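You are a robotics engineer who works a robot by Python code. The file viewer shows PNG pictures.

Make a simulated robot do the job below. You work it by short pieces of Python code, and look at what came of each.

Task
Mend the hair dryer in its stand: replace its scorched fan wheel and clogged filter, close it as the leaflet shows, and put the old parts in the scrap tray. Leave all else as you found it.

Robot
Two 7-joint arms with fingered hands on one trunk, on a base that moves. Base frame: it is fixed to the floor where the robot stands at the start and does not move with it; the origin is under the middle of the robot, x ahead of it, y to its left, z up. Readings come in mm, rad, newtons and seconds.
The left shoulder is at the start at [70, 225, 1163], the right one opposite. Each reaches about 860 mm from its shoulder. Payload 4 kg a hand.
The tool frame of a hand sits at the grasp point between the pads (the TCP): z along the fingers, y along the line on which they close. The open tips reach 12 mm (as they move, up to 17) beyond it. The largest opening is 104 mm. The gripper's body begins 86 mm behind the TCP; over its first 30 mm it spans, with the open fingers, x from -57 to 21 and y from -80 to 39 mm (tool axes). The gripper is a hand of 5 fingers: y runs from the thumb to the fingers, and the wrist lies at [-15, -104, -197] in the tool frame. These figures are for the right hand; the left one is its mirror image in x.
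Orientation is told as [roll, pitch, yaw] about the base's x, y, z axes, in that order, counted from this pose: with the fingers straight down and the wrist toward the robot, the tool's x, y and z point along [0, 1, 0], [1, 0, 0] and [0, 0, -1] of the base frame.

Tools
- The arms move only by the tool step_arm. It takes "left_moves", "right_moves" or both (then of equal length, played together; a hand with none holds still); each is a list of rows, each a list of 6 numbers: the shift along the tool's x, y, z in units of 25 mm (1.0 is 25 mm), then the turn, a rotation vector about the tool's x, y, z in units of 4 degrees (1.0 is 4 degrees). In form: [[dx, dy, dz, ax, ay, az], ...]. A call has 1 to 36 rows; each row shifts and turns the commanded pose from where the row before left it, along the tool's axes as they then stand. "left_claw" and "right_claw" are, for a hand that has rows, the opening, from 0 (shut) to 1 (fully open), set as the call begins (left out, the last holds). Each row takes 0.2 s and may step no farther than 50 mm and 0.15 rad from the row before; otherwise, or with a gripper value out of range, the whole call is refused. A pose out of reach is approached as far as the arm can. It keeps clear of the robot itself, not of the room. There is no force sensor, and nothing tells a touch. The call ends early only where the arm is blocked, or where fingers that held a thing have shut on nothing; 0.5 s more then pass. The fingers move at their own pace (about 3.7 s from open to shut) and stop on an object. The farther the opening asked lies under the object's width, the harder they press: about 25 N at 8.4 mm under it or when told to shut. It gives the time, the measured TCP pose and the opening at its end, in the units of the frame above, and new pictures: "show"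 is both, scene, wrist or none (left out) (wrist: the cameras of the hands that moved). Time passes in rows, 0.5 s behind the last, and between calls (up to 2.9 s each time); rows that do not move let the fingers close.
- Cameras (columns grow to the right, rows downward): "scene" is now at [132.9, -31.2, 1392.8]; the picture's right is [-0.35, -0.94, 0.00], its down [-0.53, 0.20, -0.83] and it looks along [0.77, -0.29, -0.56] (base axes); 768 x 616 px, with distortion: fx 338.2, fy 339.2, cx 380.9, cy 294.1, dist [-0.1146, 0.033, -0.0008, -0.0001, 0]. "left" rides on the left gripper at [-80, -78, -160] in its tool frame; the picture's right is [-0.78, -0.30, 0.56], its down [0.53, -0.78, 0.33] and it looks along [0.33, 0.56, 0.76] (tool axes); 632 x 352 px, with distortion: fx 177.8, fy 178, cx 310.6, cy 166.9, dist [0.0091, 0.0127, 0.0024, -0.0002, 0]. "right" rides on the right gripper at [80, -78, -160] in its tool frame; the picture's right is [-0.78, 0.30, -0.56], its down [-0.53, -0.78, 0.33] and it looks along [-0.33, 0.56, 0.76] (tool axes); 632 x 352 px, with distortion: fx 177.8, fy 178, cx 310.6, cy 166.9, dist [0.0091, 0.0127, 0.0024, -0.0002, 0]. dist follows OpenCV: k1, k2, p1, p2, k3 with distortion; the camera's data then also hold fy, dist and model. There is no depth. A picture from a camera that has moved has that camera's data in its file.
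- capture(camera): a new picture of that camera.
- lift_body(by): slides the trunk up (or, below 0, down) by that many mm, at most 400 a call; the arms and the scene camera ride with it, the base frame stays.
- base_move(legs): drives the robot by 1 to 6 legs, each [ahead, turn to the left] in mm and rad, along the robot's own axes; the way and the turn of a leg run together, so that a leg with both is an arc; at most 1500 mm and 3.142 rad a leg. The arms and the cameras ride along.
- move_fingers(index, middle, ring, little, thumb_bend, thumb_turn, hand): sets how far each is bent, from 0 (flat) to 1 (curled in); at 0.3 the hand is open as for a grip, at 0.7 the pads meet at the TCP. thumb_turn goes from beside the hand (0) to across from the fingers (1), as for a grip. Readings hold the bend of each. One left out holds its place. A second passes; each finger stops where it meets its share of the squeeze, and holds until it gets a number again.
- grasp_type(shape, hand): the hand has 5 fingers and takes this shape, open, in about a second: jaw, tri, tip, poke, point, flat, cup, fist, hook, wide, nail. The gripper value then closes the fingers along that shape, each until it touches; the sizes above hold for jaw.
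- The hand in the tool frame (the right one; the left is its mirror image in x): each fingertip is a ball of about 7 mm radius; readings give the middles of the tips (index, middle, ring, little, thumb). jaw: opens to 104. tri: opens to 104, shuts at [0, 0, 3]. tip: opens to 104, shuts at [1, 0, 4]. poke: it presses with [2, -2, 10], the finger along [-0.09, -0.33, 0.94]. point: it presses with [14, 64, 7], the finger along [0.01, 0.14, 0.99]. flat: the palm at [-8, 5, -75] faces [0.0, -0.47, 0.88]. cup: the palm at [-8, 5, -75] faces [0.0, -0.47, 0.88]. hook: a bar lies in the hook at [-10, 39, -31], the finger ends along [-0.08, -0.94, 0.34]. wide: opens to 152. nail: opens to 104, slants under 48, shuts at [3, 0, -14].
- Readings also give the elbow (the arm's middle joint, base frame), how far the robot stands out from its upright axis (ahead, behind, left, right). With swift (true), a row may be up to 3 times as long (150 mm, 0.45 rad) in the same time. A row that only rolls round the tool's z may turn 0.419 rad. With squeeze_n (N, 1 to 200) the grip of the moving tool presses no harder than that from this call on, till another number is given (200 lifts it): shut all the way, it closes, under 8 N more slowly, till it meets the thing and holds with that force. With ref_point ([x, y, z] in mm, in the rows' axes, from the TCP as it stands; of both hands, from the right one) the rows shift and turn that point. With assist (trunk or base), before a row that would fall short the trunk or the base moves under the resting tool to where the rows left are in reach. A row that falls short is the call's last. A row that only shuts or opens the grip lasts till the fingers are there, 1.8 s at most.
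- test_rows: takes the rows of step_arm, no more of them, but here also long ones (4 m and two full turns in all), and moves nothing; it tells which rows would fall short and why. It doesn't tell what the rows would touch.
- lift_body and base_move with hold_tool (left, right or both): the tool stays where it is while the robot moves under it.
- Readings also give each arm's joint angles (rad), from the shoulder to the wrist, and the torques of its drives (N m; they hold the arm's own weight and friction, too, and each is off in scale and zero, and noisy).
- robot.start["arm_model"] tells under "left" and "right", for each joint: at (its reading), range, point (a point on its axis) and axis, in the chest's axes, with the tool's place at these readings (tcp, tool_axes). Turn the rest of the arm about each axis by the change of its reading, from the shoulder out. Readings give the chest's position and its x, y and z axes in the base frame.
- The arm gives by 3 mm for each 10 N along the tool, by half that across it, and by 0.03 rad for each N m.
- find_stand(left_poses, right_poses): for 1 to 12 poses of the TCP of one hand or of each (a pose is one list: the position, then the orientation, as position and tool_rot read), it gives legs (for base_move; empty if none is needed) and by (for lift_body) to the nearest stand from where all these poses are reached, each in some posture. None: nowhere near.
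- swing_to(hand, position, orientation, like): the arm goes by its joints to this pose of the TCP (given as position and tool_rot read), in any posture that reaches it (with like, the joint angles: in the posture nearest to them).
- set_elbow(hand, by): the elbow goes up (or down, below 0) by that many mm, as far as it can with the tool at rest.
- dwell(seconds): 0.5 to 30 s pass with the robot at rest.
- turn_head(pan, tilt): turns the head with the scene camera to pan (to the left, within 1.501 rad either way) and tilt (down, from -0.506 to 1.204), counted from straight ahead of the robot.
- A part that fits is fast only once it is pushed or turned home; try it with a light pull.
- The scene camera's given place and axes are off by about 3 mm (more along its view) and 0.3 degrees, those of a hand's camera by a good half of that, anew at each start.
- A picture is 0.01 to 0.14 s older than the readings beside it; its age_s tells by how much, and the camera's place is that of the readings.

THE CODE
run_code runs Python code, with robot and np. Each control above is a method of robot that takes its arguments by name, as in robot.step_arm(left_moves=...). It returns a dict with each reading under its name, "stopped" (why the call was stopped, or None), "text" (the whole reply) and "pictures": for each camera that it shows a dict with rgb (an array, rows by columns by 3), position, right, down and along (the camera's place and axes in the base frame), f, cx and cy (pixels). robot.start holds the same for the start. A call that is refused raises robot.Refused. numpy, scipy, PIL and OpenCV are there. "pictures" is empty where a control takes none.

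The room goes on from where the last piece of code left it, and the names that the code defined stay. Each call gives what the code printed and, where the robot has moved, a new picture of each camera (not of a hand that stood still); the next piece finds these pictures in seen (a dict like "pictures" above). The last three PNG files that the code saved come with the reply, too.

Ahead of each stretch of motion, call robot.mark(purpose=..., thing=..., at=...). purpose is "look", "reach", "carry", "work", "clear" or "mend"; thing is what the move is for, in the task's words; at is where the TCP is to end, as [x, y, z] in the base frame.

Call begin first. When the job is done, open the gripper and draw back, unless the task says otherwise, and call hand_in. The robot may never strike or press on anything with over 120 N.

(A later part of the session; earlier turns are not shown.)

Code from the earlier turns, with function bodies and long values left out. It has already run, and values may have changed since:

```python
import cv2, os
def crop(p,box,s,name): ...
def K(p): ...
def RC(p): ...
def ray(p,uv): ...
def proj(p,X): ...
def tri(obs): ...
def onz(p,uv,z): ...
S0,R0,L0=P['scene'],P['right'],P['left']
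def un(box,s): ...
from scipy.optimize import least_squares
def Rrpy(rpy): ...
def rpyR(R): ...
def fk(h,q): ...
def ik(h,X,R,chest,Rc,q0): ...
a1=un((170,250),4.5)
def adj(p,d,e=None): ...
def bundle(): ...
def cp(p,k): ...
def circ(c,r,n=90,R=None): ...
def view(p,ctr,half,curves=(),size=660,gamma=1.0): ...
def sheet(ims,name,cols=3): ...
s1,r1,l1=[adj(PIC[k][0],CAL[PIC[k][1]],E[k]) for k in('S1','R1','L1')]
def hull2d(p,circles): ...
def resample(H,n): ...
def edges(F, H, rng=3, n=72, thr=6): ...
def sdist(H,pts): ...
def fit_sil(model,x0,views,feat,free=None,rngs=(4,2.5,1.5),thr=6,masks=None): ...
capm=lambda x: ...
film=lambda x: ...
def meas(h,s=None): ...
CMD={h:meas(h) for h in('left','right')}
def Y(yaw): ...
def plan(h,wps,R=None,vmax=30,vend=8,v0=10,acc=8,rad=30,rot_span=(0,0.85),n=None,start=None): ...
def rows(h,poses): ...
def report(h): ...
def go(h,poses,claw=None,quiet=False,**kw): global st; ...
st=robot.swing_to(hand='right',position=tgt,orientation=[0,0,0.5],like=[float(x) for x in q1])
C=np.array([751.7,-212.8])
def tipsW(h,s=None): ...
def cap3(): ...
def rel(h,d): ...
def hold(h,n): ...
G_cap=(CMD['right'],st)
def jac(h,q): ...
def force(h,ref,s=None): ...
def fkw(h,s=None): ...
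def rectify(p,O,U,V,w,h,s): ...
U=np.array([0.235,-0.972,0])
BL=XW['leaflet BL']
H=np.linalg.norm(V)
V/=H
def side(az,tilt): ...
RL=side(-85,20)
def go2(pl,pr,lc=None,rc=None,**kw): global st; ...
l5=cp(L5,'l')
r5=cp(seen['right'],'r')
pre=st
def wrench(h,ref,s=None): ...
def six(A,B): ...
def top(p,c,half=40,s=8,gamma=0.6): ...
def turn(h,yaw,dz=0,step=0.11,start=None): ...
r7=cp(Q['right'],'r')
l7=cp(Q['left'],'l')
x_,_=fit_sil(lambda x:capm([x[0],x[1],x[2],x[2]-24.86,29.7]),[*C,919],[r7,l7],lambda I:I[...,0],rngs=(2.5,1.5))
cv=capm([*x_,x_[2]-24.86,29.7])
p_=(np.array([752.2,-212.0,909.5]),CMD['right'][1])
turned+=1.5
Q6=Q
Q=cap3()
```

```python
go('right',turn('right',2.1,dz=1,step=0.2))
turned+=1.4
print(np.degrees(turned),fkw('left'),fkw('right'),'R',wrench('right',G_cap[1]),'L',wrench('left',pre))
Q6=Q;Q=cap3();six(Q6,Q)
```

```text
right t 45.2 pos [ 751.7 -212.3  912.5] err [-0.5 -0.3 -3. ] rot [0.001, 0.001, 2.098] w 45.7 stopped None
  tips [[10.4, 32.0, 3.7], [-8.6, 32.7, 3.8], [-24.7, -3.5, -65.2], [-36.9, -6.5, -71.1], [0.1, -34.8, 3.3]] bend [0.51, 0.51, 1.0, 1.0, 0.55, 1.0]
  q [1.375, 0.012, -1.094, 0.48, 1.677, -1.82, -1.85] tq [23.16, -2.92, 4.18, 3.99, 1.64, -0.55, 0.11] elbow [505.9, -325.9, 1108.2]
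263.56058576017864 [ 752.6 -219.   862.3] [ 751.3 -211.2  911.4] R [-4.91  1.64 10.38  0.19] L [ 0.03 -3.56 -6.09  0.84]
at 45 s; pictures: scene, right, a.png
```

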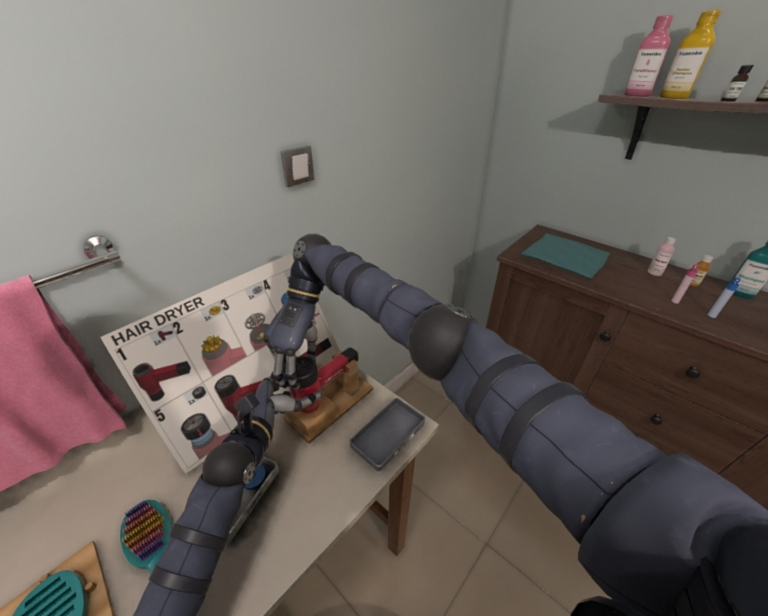

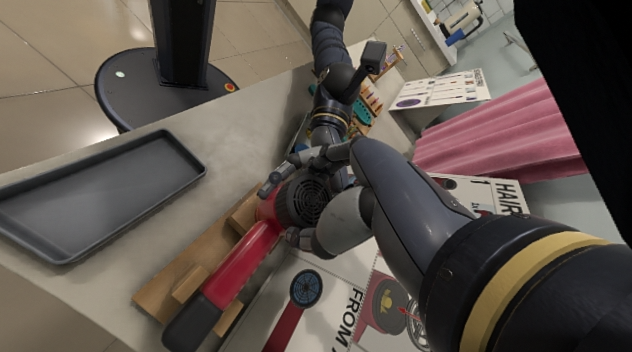

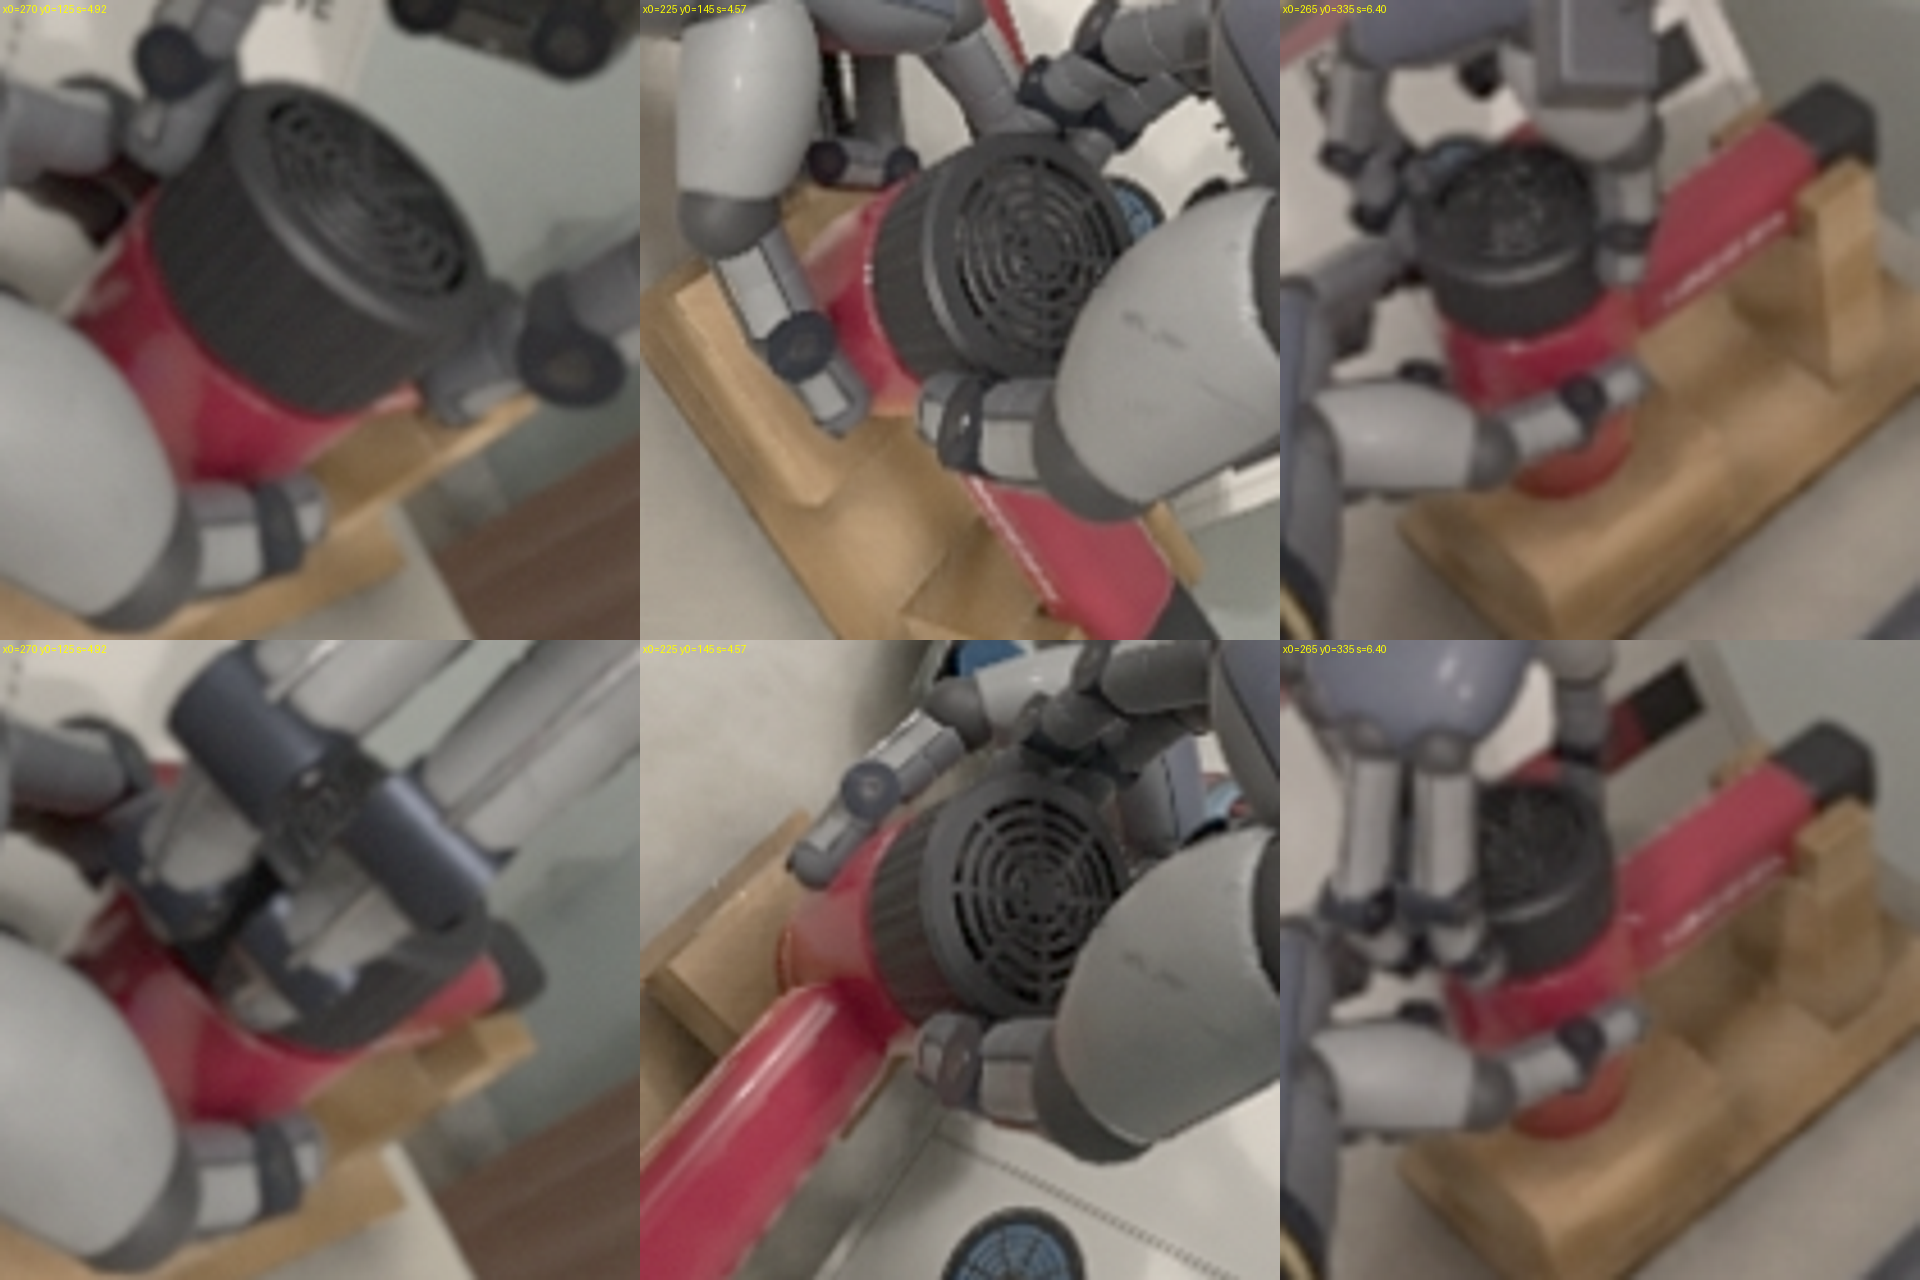

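```python
def regrip(z,yaw):
    p_=(np.array([752.2,-212.0,z]),CMD['right'][1])
    go('right',[p_]*3+turn('right',yaw,step=0.26,start=p_),claw=0.68,quiet=True)
regrip(910.5,-0.8)
go('right',hold('right',1)*5+turn('right',1.15,dz=5,step=0.2),claw=0.0,squeeze_n=25)
turned+=1.95
print(np.degrees(turned),fkw('left'),fkw('right'),'R',wrench('right',G_cap[1]),'L',wrench('left',pre))
Q6=Q;Q=cap3();six(Q6,Q)
```

```text
right t 53.5 pos [ 752.3 -212.3  912.3] err [ 0.1 -0.3 -3.2] rot [0.005, 0.001, 1.147] w 46.6 stopped None
  tips [[9.0, 32.1, 4.1], [-9.6, 32.9, 3.7], [-24.9, -4.3, -65.3], [-36.5, -6.2, -71.0], [1.6, -33.9, 2.9]] bend [0.5, 0.5, 1.0, 1.0, 0.55, 1.0]
  q [1.227, 0.417, -1.14, 1.271, 1.58, -1.227, -0.684] tq [21.94, 0.15, 8.42, 3.59, 1.05, 1.55, 0.12] elbow [446.4, -443.1, 1064.9]
375.2873558106892 [ 752.3 -219.   863.3] [ 751.2 -211.6  913.4] R [-0.52 -0.02 10.33 -0.03] L [-0.55 -0.98 -5.79  0.66]
at 54 s; pictures: scene, right, a.png
```

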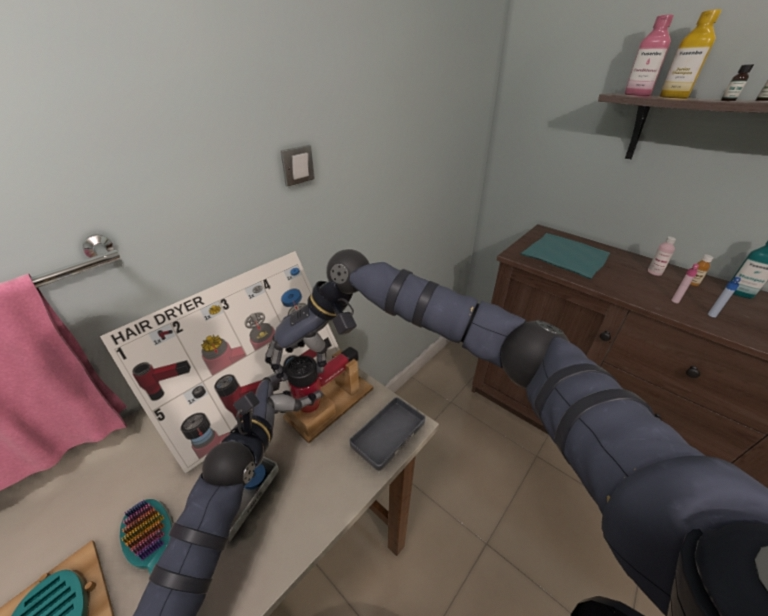

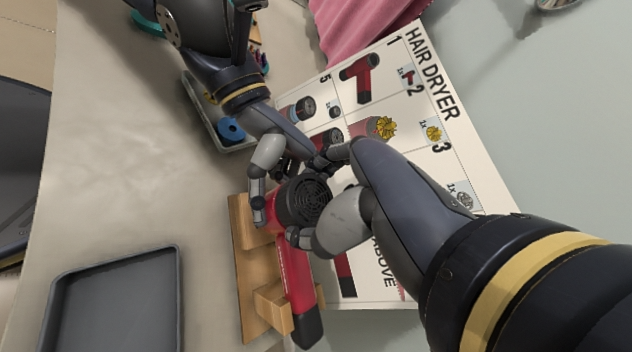

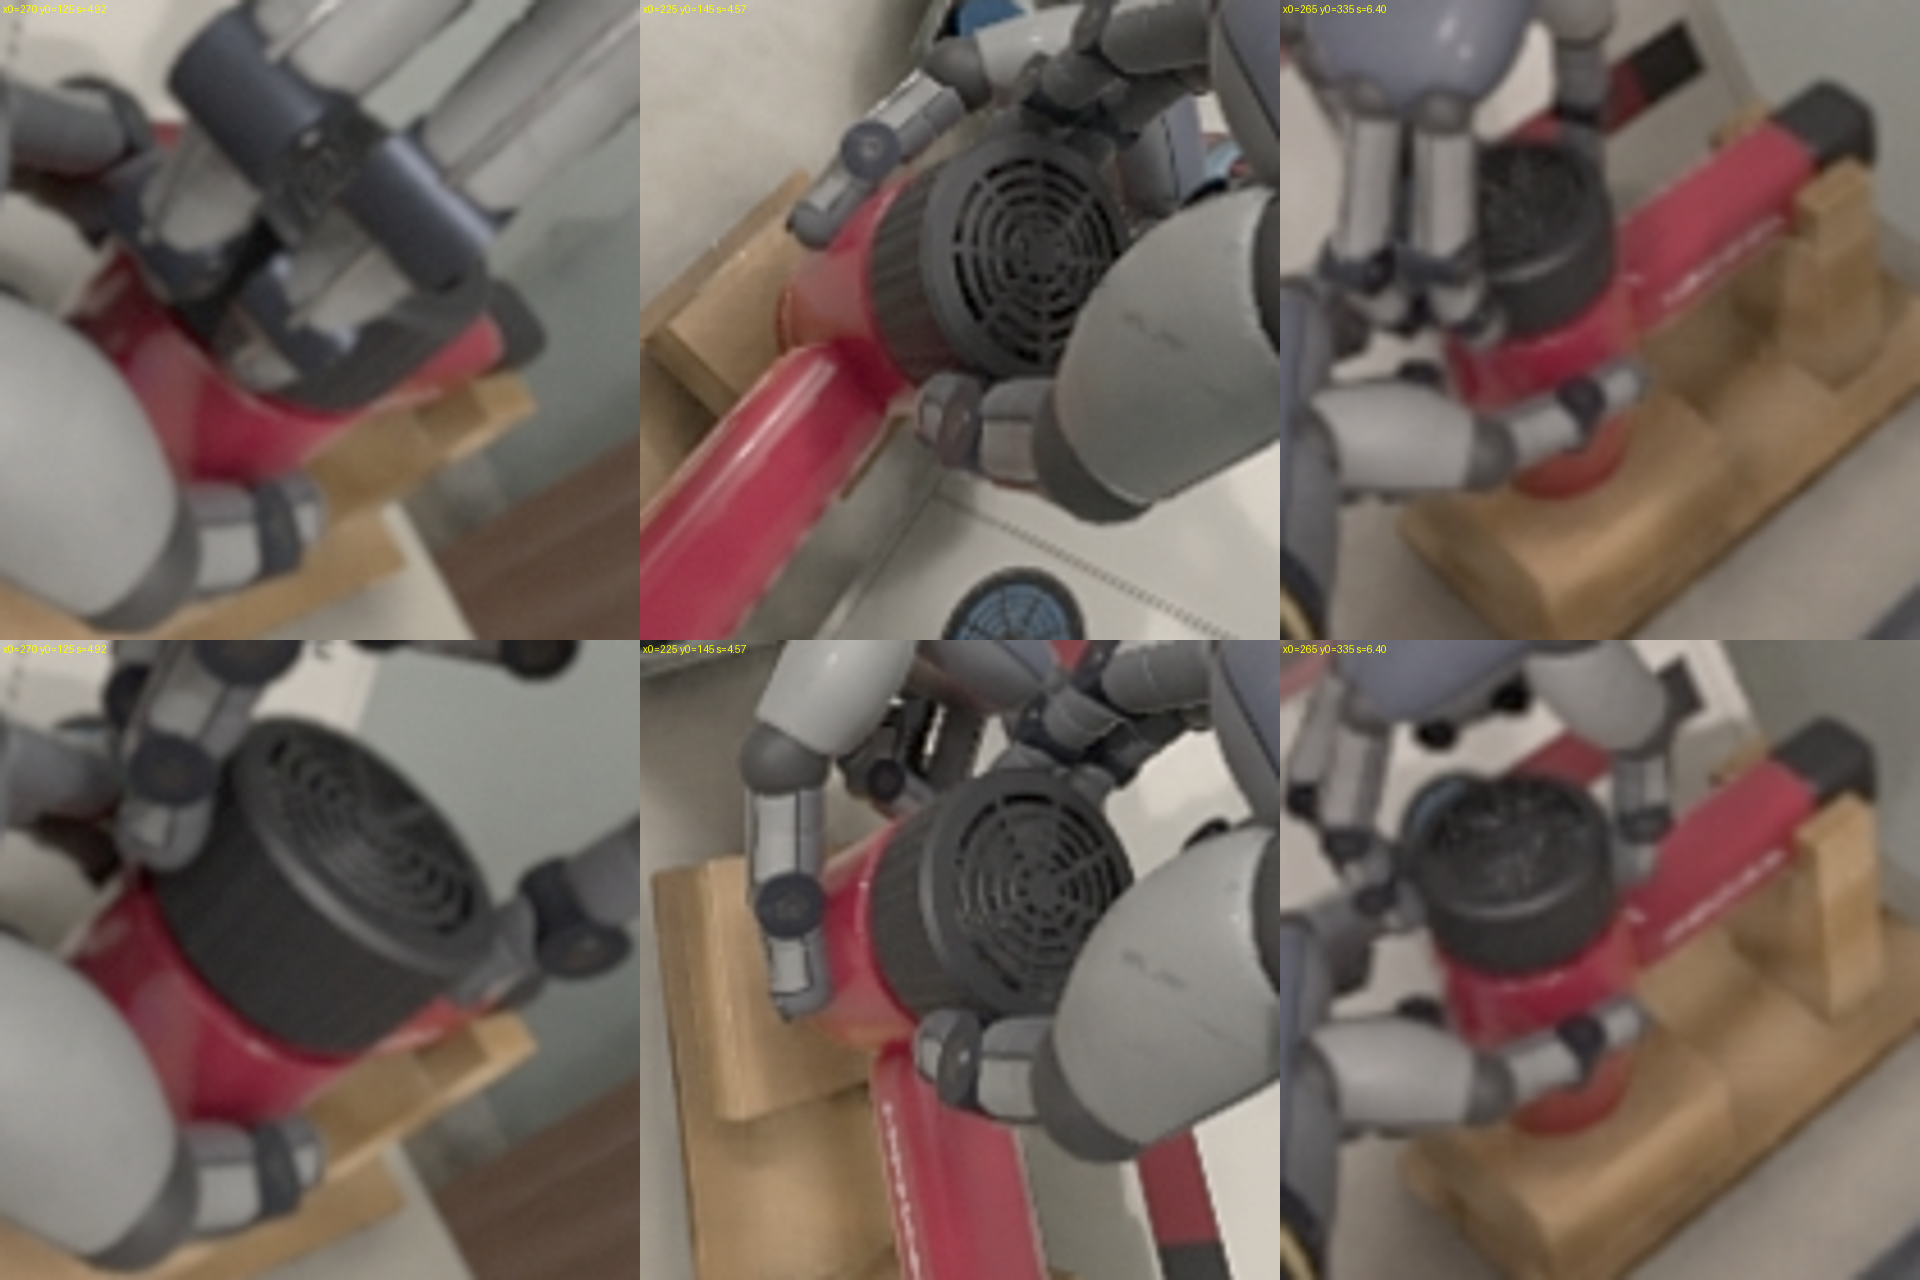

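```python
go('right',turn('right',2.1,dz=0.5,step=0.2))
turned+=0.95
def engaged(): 
    e=(fkw('right')[2]+st['right_position'][2])/2-CMD['right'][0][2];f=wrench('right',G_cap[1])[2];print('deg',round(np.degrees(turned)),'zerr',round(e,1),'fz',f);return f>6
if engaged():
    regrip(911.5,-0.8)
    go('right',hold('right',1)*5+turn('right',1.2,dz=5,step=0.2),claw=0.0,squeeze_n=25)
    turned+=2.0;engaged()
Q6=Q;Q=cap3();six(Q6,Q)
```

```text
right t 55.3 pos [ 752.9 -211.3  913.1] err [ 0.7  0.7 -2.9] rot [-0.001, -0.003, 2.104] w 45.9 stopped None
  tips [[9.0, 32.1, 4.1], [-9.6, 32.9, 3.7], [-24.9, -4.3, -65.3], [-36.5, -6.2, -71.0], [1.6, -33.9, 2.9]] bend [0.51, 0.5, 1.0, 1.0, 0.55, 1.0]
  q [1.389, 0.021, -1.145, 0.485, 1.733, -1.808, -1.852] tq [21.97, -2.2, 5.05, 4.24, 1.8, -0.25, 0.02] elbow [509.8, -329.0, 1109.1]
deg 430 zerr -2.4 fz 10.08
right t 64.8 pos [ 752.3 -212.2  915. ] err [ 0.1 -0.2 -1.5] rot [0.002, -0.007, 1.2] w 46.1 stopped None
  tips [[9.1, 32.4, 4.6], [-8.9, 30.4, 3.5], [-25.3, -4.9, -65.4], [-37.1, -5.7, -70.1], [0.3, -35.1, 2.2]] bend [0.51, 0.51, 1.0, 1.0, 0.54, 1.0]
  q [1.244, 0.412, -1.155, 1.241, 1.63, -1.236, -0.756] tq [16.68, 0.57, 5.82, 2.45, 0.44, 0.53, -0.03] elbow [447.7, -441.3, 1070.5]
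deg 544 zerr -1.1 fz 2.88
at 65 s; pictures: scene, right, a.png
```

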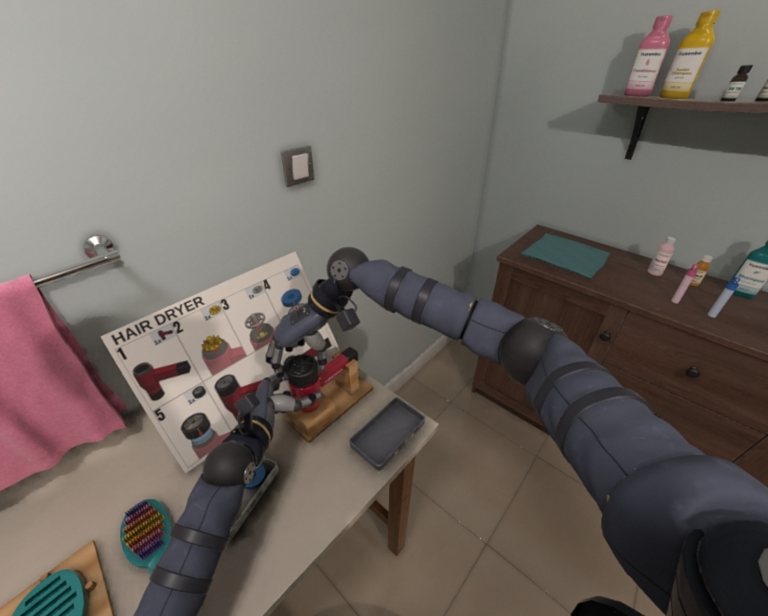

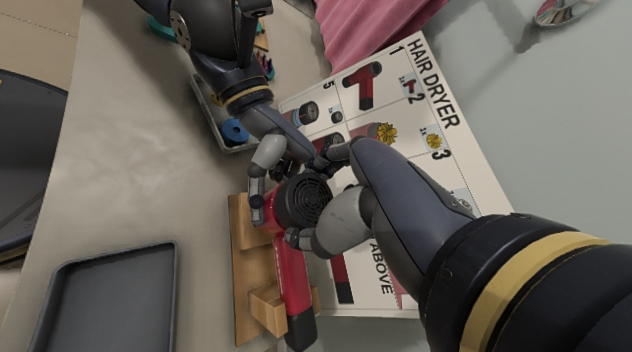

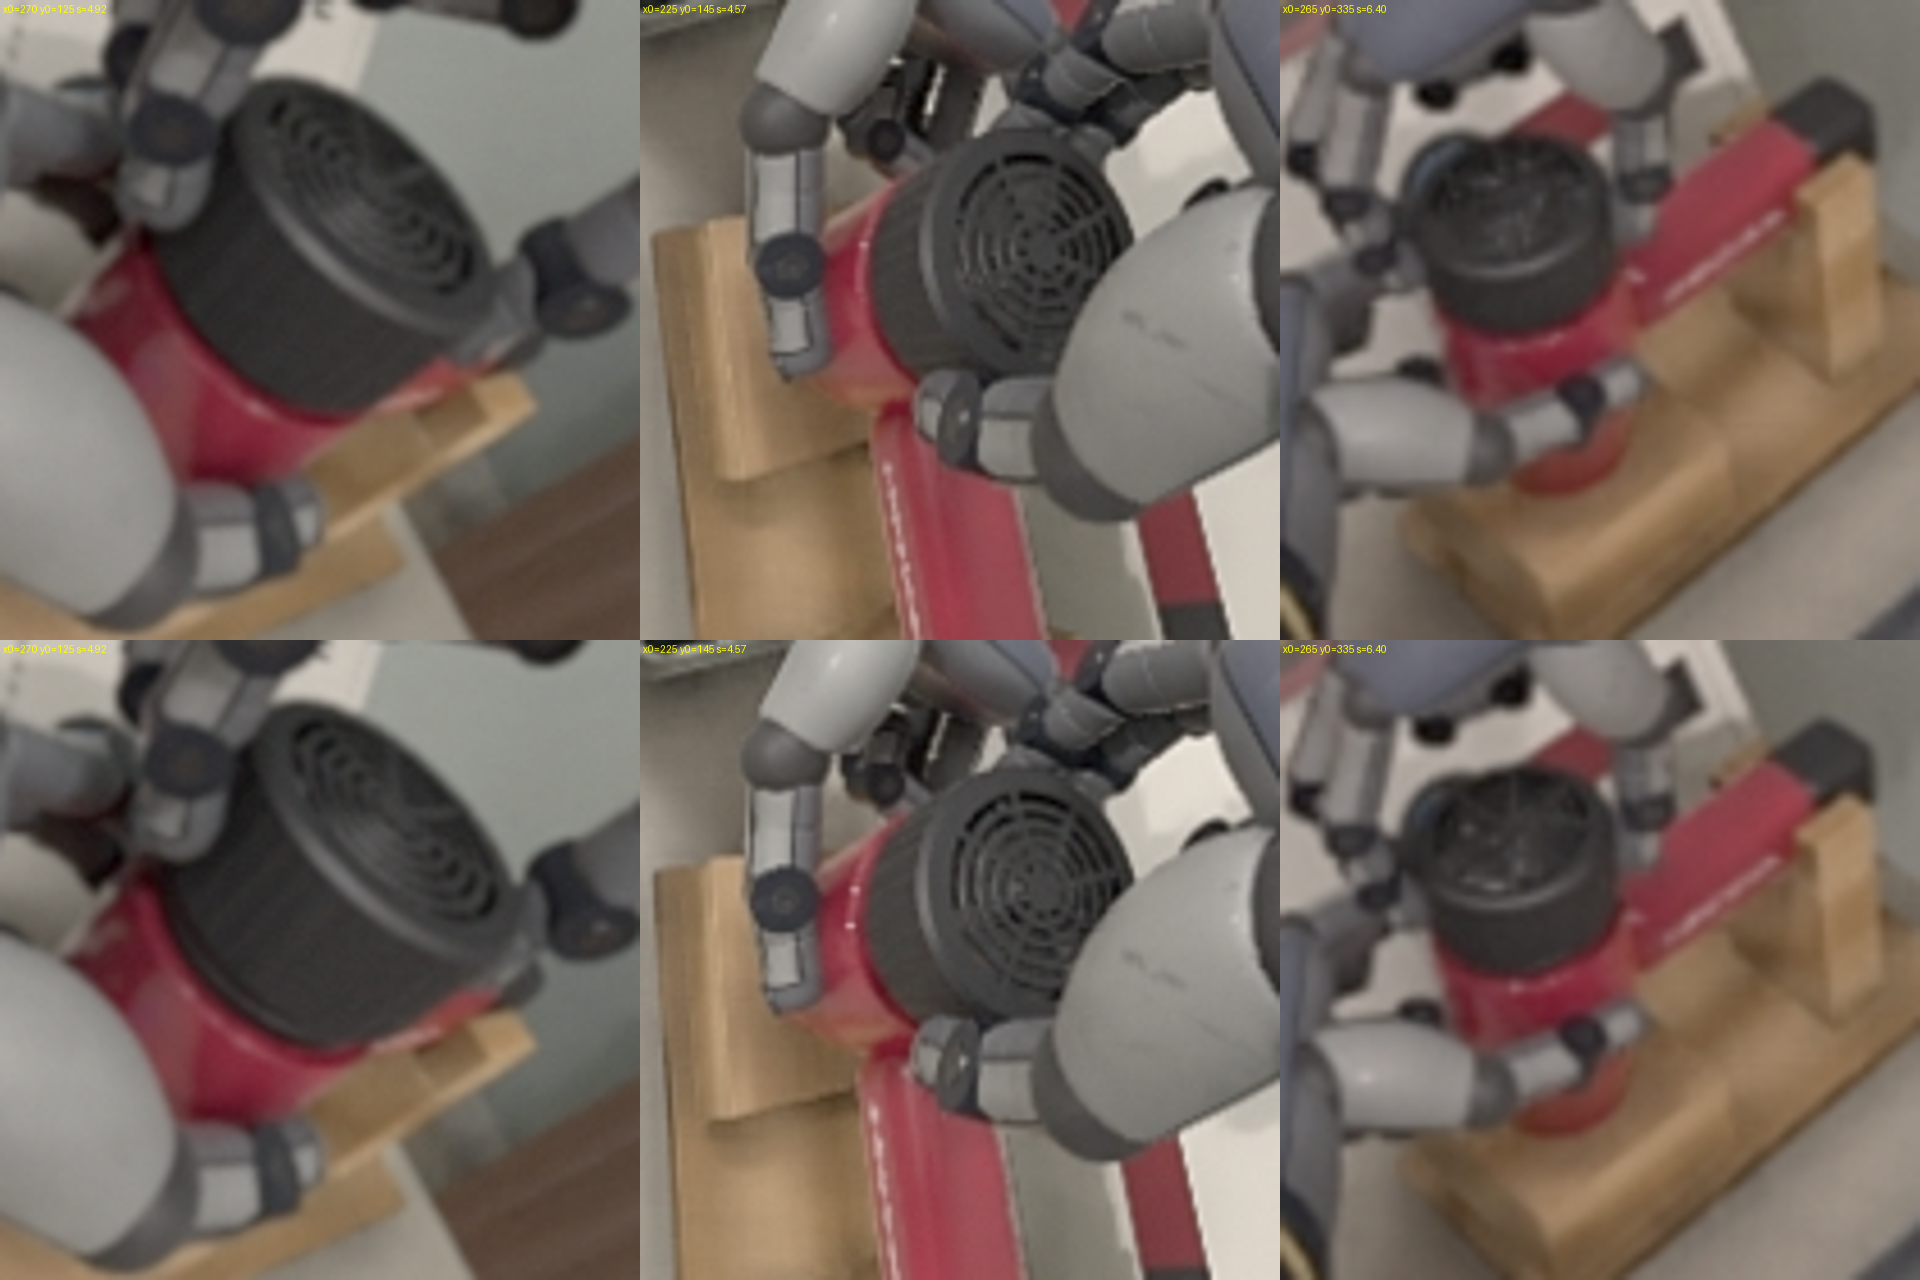

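```python
CAPFREE=(CMD['right'],st,Q)
def campose(h,p,R):
    sg=1 if h=='right' else -1
    base=R0 if h=='right' else L0
    q=dict(base);q['position']=p+R@[80*sg,-78,-160]
    q['right']=R@[-.78,.30*sg,-.56*sg];q['down']=R@[-.53*sg,-.78,.33];q['along']=R@[-.33*sg,.56,.76];return q
for yaw in(0.45,0.6,0.75):
    cam=np.array([716,-362,1080.]);T=cam-Y(yaw)@[80,-78,-160]
    print(yaw,T.round(),proj(campose('right',T,Y(yaw)),[[*C,880],[*C,900],[*C,950],[615,-300,770],[590,-170,770],[690,-58,770],[657,8,780]]).round().tolist())
```

```text
0.45 [ 821. -400.  920.] [[118.0, 88.0], [111.0, 71.0], [82.0, 7.0], [-19.0, 289.0], [-385.0, 179.0], [-73.0, 27.0], [-424.0, -140.0]]
0.6 [ 826. -384.  920.] [[153.0, 90.0], [150.0, 76.0], [140.0, 23.0], [-4.0, 264.0], [-199.0, 136.0], [27.0, 36.0], [-118.0, -60.0]]
0.75 [ 828. -367.  920.] [[182.0, 95.0], [182.0, 82.0], [183.0, 38.0], [15.0, 240.0], [-81.0, 113.0], [93.0, 45.0], [21.0, -22.0]]
at 65 s; pictures: none, as the robot has not moved
```

```python
OBSP=np.array([826,-380,928.])
robot.mark(purpose='carry',thing='hair dryer cap',at=[826,-380,928])
go('right',plan('right',[[752.2,-212,968],[790,-300,960],OBSP],Y(0.65),v0=5,acc=4,vmax=28,rad=[15,40],rot_span=(0.3,0.95)))
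Q=cap3()
l8,r8=cp(Q['left'],'l'),cp(Q['right'],'r');s8=cp(Q['scene'],'s')
sheet([view(l8,[*C,900],50,[],640,0.7),view(r8,[*C,900],50,[],640,0.7),view(s8,[*C,900],30,[],640,0.7)],'a.png')
```

```text
right t 68.0 pos [ 828.3 -380.3  924.9] err [ 2.3 -0.3 -3.1] rot [-0.001, 0.0, 0.659] w 46.1 stopped None
  tips [[9.1, 32.4, 4.6], [-8.9, 30.4, 3.5], [-25.3, -4.9, -65.4], [-37.1, -5.7, -70.1], [0.3, -35.1, 2.2]] bend [0.51, 0.51, 1.0, 1.0, 0.54, 1.0]
  q [1.326, 0.457, -1.11, 0.848, 1.548, -1.15, -0.653] tq [18.98, 0.57, 4.94, 2.66, 0.42, 0.68, 0.0] elbow [444.6, -458.0, 1096.4]
at 68 s; pictures: scene, right, a.png
```

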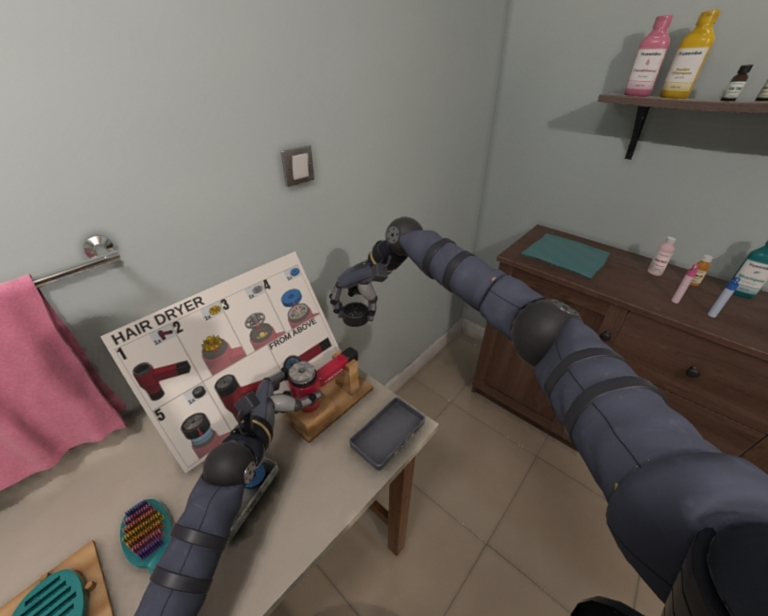

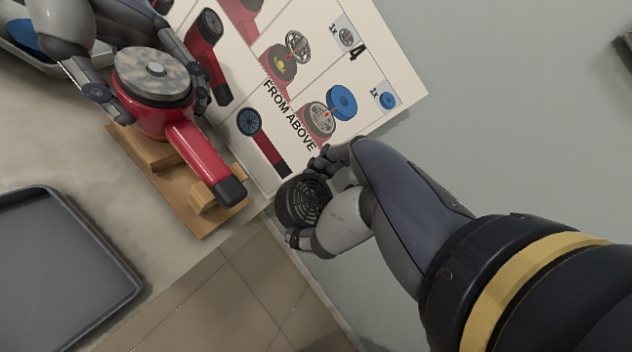

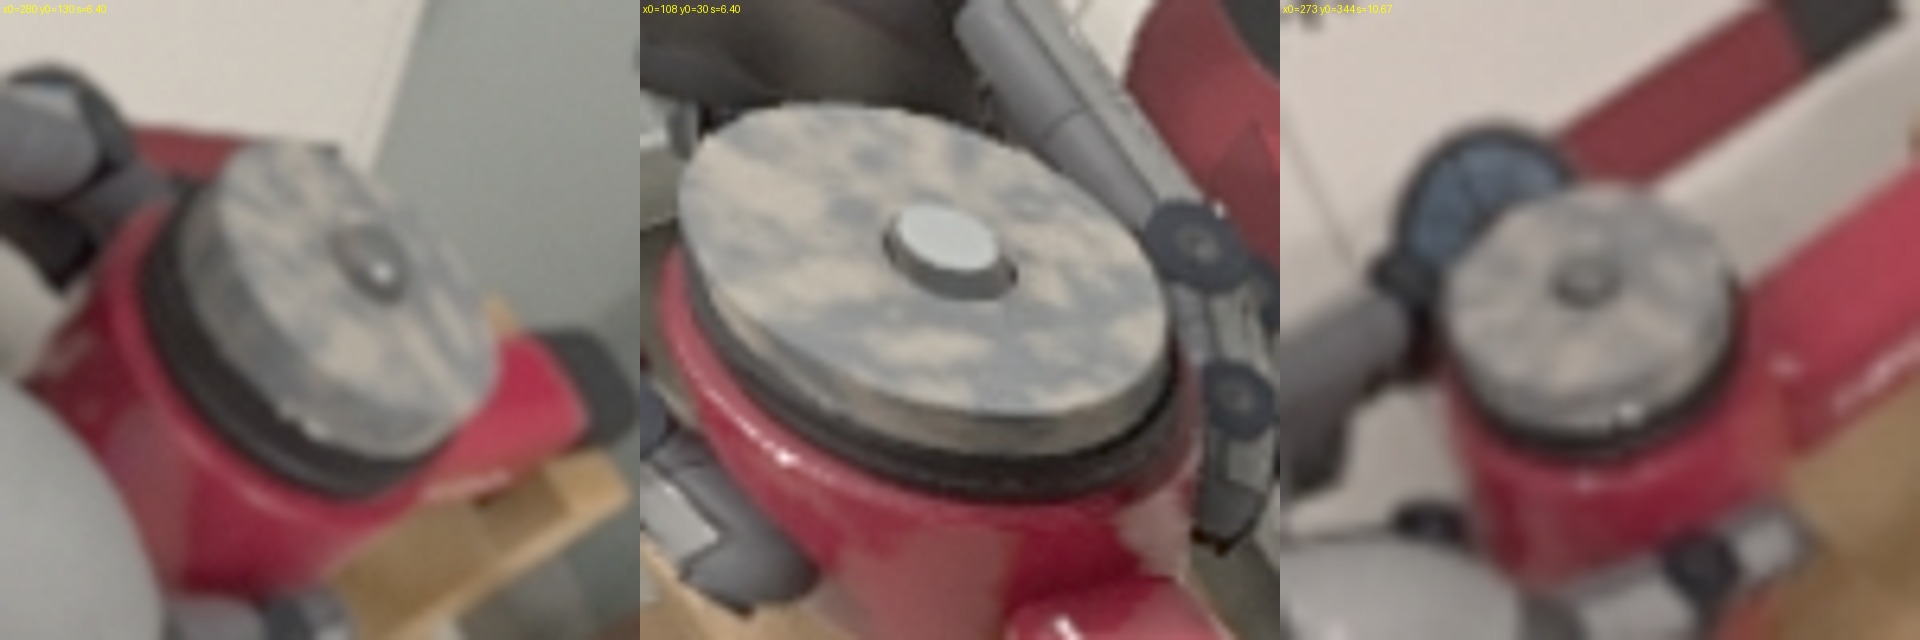

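```python
print(fkw('right'),st['chest position'])
vl=un((280,130),6.4);vr=un((108,30),6.4);vs=un((273,344),10.667)
print('pin top',tri([(l8,vl(376,257)),(r8,vr(947-640,237))]),tri([(l8,vl(376,257)),(r8,vr(947-640,237)),(s8,vs(1584-1280,274))]))
def fit_circle(obs,x0,free=(0,1,2,3)):
    x=np.array(x0,float);free=list(free)
    def f(y):
        xx=x.copy();xx[free]=y;return np.concatenate([sdist(proj(p,circ(xx[:3],xx[3],181)[:-1]),np.array(e)) for p,e in obs])
    s=least_squares(f,x[free],loss='soft_l1',f_scale=.5,jac='3-point');x[free]=s.x;print('circle',x.round(2),'rms',np.sqrt(np.mean(s.fun**2)).round(2));return x
R_=lambda L:[vr(x-640,y) for x,y in L];L_=lambda L:[vl(x,y) for x,y in L]
ft=fit_circle([(r8,R_([(679,190),(720,123),(830,102),(960,125),(1080,187),(1150,260),(1168,320),(1130,388),(1020,414),(900,396),(790,345),(705,265)])),(l8,L_([(285,141),(232,155),(216,210),(250,300),(320,378),(400,422),(470,420),(499,370),(480,290),(420,212)]))],[*C,908,24.5])
nb=fit_circle([(r8,R_([(692,290),(730,360),(800,428),(880,474),(960,498),(1040,504),(1120,482),(1170,430)])),(l8,L_([(150,225),(136,280),(160,355),(215,425),(280,475),(350,497),(400,485)]))],[*C,893,26.5])
fb=fit_circle([(r8,R_([(720,312),(800,385),(900,435),(1000,455),(1080,445),(1140,410)])),(l8,L_([(182,240),(205,315),(260,388),(330,440),(400,456)]))],[*C,901,24.5])
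cv=[circ(ft[:3],ft[3]),circ(nb[:3],nb[3]),circ(fb[:3],fb[3])]
sheet([view(l8,[*C,900],50,cv,640,0.7),view(r8,[*C,900],50,cv,640,0.7),view(s8,[*C,900],30,cv,640,0.7)],'a.png')
```

```text
[ 827.5 -379.7  926.4] [179.2, -22.2, 1162.3]
pin top (array([ 751.5, -211.3,  914.6]), [0.2, 0.2]) (array([ 751.5, -211.5,  914.7]), [0.3, 0.2, 0.2])
circle [ 751.49 -211.82  910.88   24.68] rms 0.42
circle [ 752.43 -211.87  894.59   27.05] rms 0.68
circle [ 751.42 -212.04  902.76   24.65] rms 0.39
at 68 s; pictures: a.png
```

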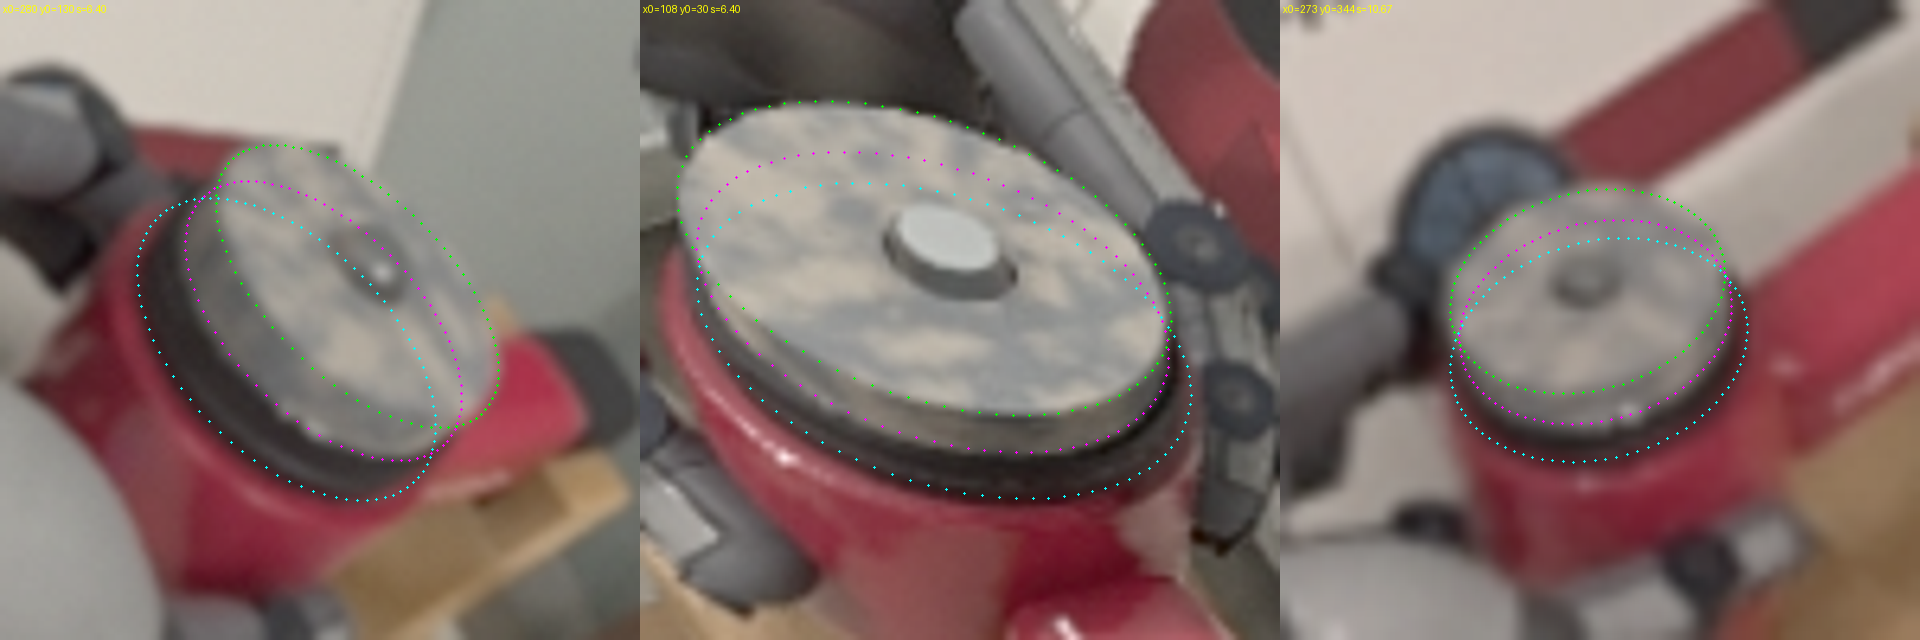

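```python
C=np.array([751.5,-211.8]);YL=-0.6
Nleaf=np.cross(U,V)
HP=np.array([[-9,45,4],[9,45,4],[0,-46,3],[-9,55,-35],[9,55,-35],[0,-55,-35],[25,15,-35],[40,15,-40],[30,-10,-45],[50,20,-60],[50,50,-70],[-10,65,-70],[0,0,-75]],float)
def clear(ps,pts=HP):
    o=[]
    for p,R in ps:
        X=p+pts@R.T;dr=np.linalg.norm(X[:,:2]-C,axis=1)-30;dz=X[:,2]-915
        d=np.where((dr>0)&(dz>0),np.hypot(dr,dz),np.maximum(dr,dz))
        o.append((round(d.min()-8),round(((BL-X)@Nleaf).min()-8)))
    return o
p0=CMD['left'][0]
ps=hold('left',3)+plan('left',[p0-RL[:,2]*42+[0,0,14],[749,-190,962],[*C,965],[*C,938]],Y(YL),vmax=20,vend=6,v0=6,acc=5,rot_span=(0.1,0.92),rad=[25,25,14])
print(len(ps),clear(ps))
t=robot.test_rows(left_moves=rows('left',ps))['text'];print(t)
if 'every row' in t and min(c_[0] for c_ in clear(ps))>=4:
    robot.mark(purpose='reach',thing='clogged filter',at=[751.5,-211.8,912])
    go('left',ps,claw=0.72)
    Q=cap3();print(fkw('left'))
```

```text
23 [(-1, 42), (-1, 42), (-1, 42), (1, 42), (5, 43), (7, 44), (7, 46), (7, 48), (7, 52), (7, 57), (5, 63), (5, 70), (9, 78), (13, 87), (19, 95), (27, 104), (34, 112), (39, 119), (37, 119), (30, 116), (23, 113), (19, 110), (17, 109)]
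every row is in reach
left fingertips at the last pose, as now bent (base frame): [[772.0, -236.0, 934.0], [785.0, -222.0, 935.0], [763.0, -189.0, 1004.0], [768.0, -178.0, 1008.0], [724.0, -195.0, 935.0]]
at 68 s; pictures: scene
```

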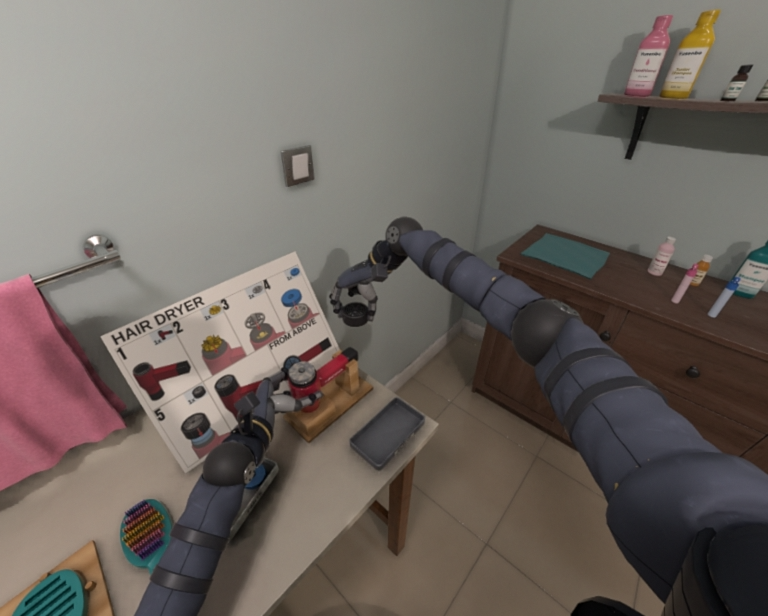

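```python
ps=hold('left',3)+plan('left',[p0-RL[:,2]*58+[0,0,10],[748,-180,958],[*C,962],[*C,936]],Y(YL),vmax=20,vend=6,v0=6,acc=5,rot_span=(0.12,0.92),rad=[30,25,14])
print(len(ps),clear(ps))
assert min(c_[0] for c_ in clear(ps[5:]))>=5
robot.mark(purpose='reach',thing='clogged filter',at=[751.5,-211.8,912])
go('left',ps,claw=0.7)
Q=cap3();print(fkw('left'))
def trio(Q,ctr,cv=(),name='a.png',hl=55,hr=55,hs=30,gamma=.7):
    sheet([view(cp(Q['left'],'l'),ctr,hl,cv,640,gamma),view(cp(Q['right'],'r'),ctr,hr,cv,640,gamma),view(cp(Q['scene'],'s'),ctr,hs,cv,640,gamma)],name)
trio(Q,[*C,910],[circ([*C,910.8],24.6),circ([*C,902.8],24.6),tipsW('left')],hr=75)
```

```text
23 [(-1, 42), (-1, 42), (-1, 42), (1, 42), (6, 42), (7, 43), (8, 45), (9, 46), (11, 49), (11, 53), (10, 59), (9, 67), (10, 75), (15, 84), (21, 93), (27, 102), (32, 110), (35, 117), (35, 118), (29, 116), (22, 112), (18, 109), (15, 108)]
left t 73.8 pos [ 751.4 -211.3  935.5] err [-0.1  0.5 -0.5] rot [0.001, 0.0, -0.599] w 73.2 stopped None
  tips [[-8.9, 44.6, 3.4], [9.7, 44.3, 3.8], [24.5, -6.7, -55.8], [35.4, -8.3, -62.4], [-0.3, -44.2, 3.6]] bend [0.42, 0.42, 0.95, 0.96, 0.42, 0.99]
  q [1.117, 0.176, -1.044, 1.527, 0.623, -1.464, 0.723] tq [16.11, -0.9, 5.58, 4.19, -0.88, 0.83, 0.08] elbow [602.3, 141.2, 1027.7]
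[ 751.4 -212.2  936.1]
at 74 s; pictures: scene, left, a.png
```

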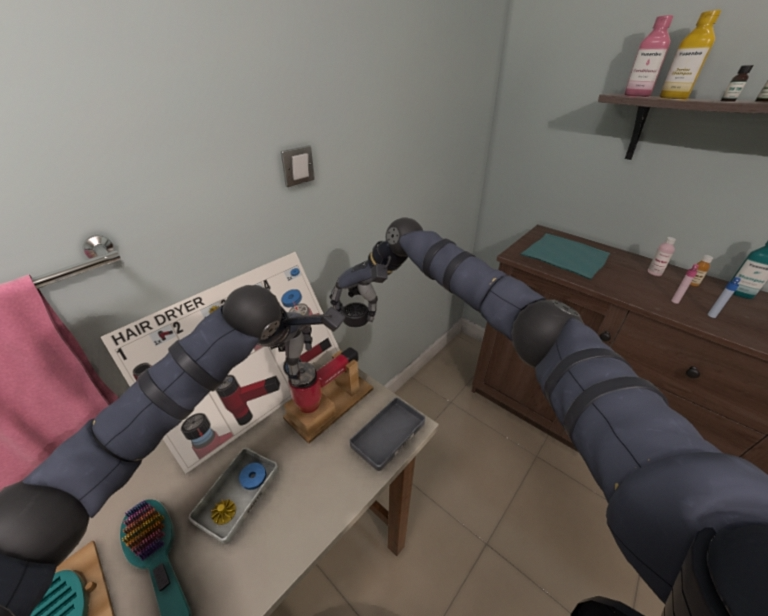

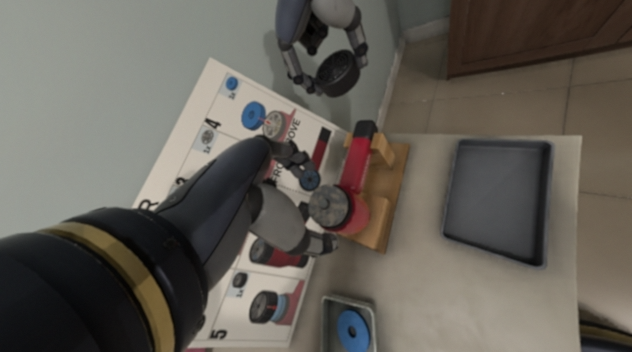

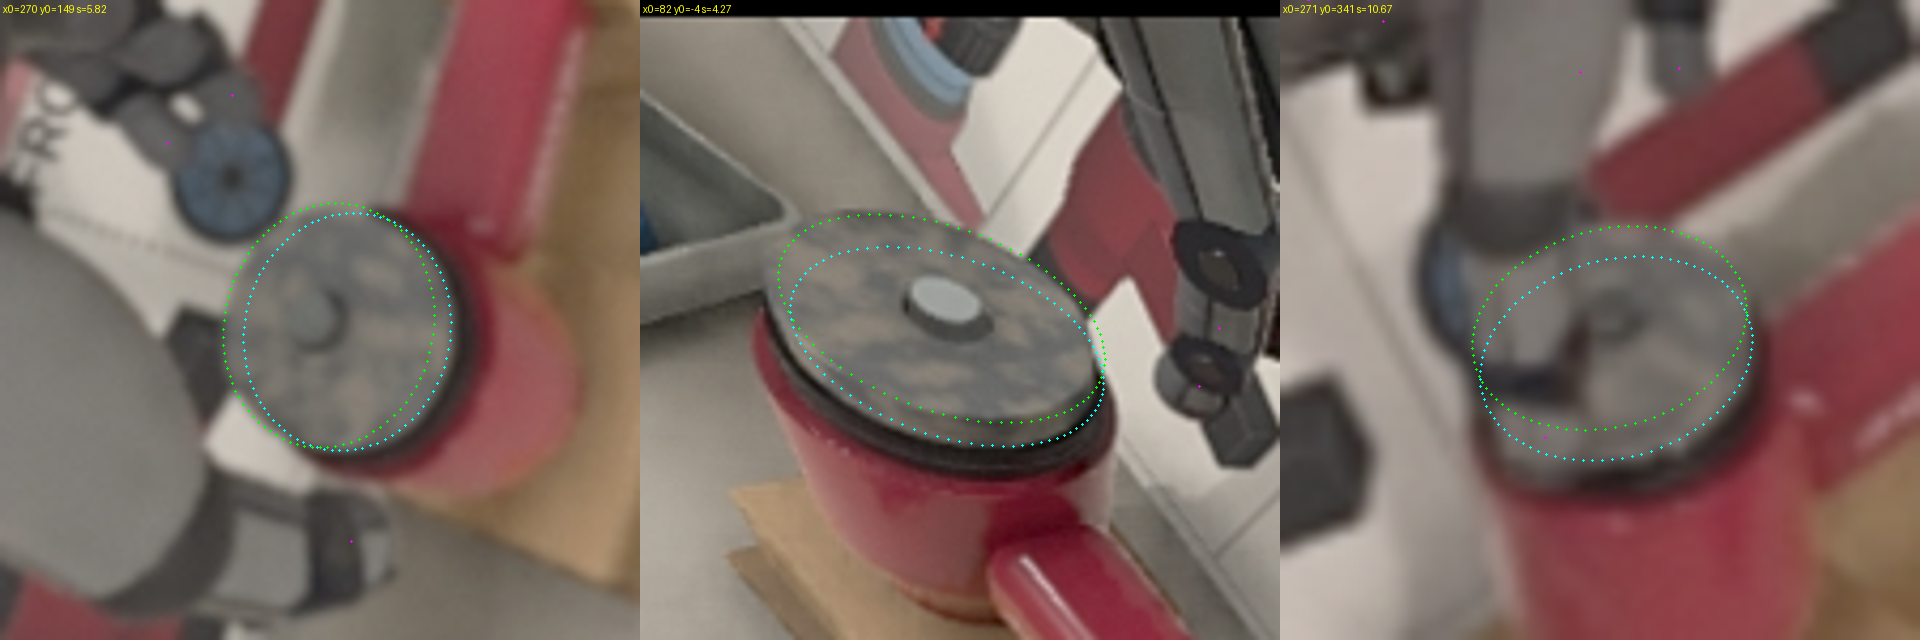

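```python
def shift(A,B,box):
    g=lambda I:cv2.cvtColor(I[box[1]:box[3],box[0]:box[2]],cv2.COLOR_RGB2GRAY).astype('f4')
    W=np.eye(2,3,dtype='f4');cc,W=cv2.findTransformECC(g(A['rgb']),g(B['rgb']),W,cv2.MOTION_TRANSLATION,(3,100,1e-6),None,3);return W[:,2].round(2),round(cc,3)
print('bg shift',shift(r8,Q['right'],(255,75,365,150)),shift(r8,Q['right'],(10,175,150,320)))
print(Q['right']['position'],cp(Q['right'],'r')['position'],r8['position'])
def fixed(ref,p): q=dict(ref);q['rgb']=p['rgb'];return q
vl=un((270,149),5.818);vr=un((82,-4),4.267);vs=un((271,341),10.667)
l9=cp(Q['left'],'l');r9=fixed(r8,Q['right'])
print(onz(r9,vr(946-640,299),914.6),onz(l9,vl(314,313),914.6),tri([(r9,vr(946-640,299)),(l9,vl(314,313))]))
print('tray',[onz(l9,uv,778) for uv in[(459,139),(552,141),(546,266),(441,235)]])
print('table edge',[onz(l9,uv,762) for uv in[(583,135),(580,240),(579,345)]])
print('scene: tray',[onz(s1,a1(*uv),778) for uv in[(1022,670),(1146,755),(940,980),(814,860)]],'edge',[onz(s1,a1(*uv),762) for uv in[(1209,782),(900,1130),(697,1345)]])
```

```text
bg shift (array([-0.64, -0.51], dtype=float32), 0.957) (array([-1.61,  0.89], dtype=float32), 0.995)
[ 715.8 -362.7 1086. ] [ 717.8011375  -362.42227019 1083.87836978] [ 718.40165197 -362.51408215 1083.47994333]
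[ 750.1 -210.6  914.6] [ 751.6 -212.6  914.6] (array([ 749.8, -213. ,  917.4]), [0.2, 0.2])
tray [array([ 677.9, -387.8,  778. ]), array([ 599.2, -405.9,  778. ]), array([ 565.8, -267.4,  778. ]), array([ 646.6, -246.1,  778. ])]
table edge [array([ 580.4, -426.8,  762. ]), array([ 552.1, -308.6,  762. ]), array([ 533.1, -214.5,  762. ])]
scene: tray [array([ 676.1, -387. ,  778. ]), array([ 601.9, -404.4,  778. ]), array([ 567. , -261.7,  778. ]), array([ 645.5, -247.8,  778. ])] edge [array([ 580.4, -427.1,  762. ]), array([ 531.2, -217.2,  762. ]), array([ 508.6, -113.8,  762. ])]
at 74 s; pictures: none, as the robot has not moved
```

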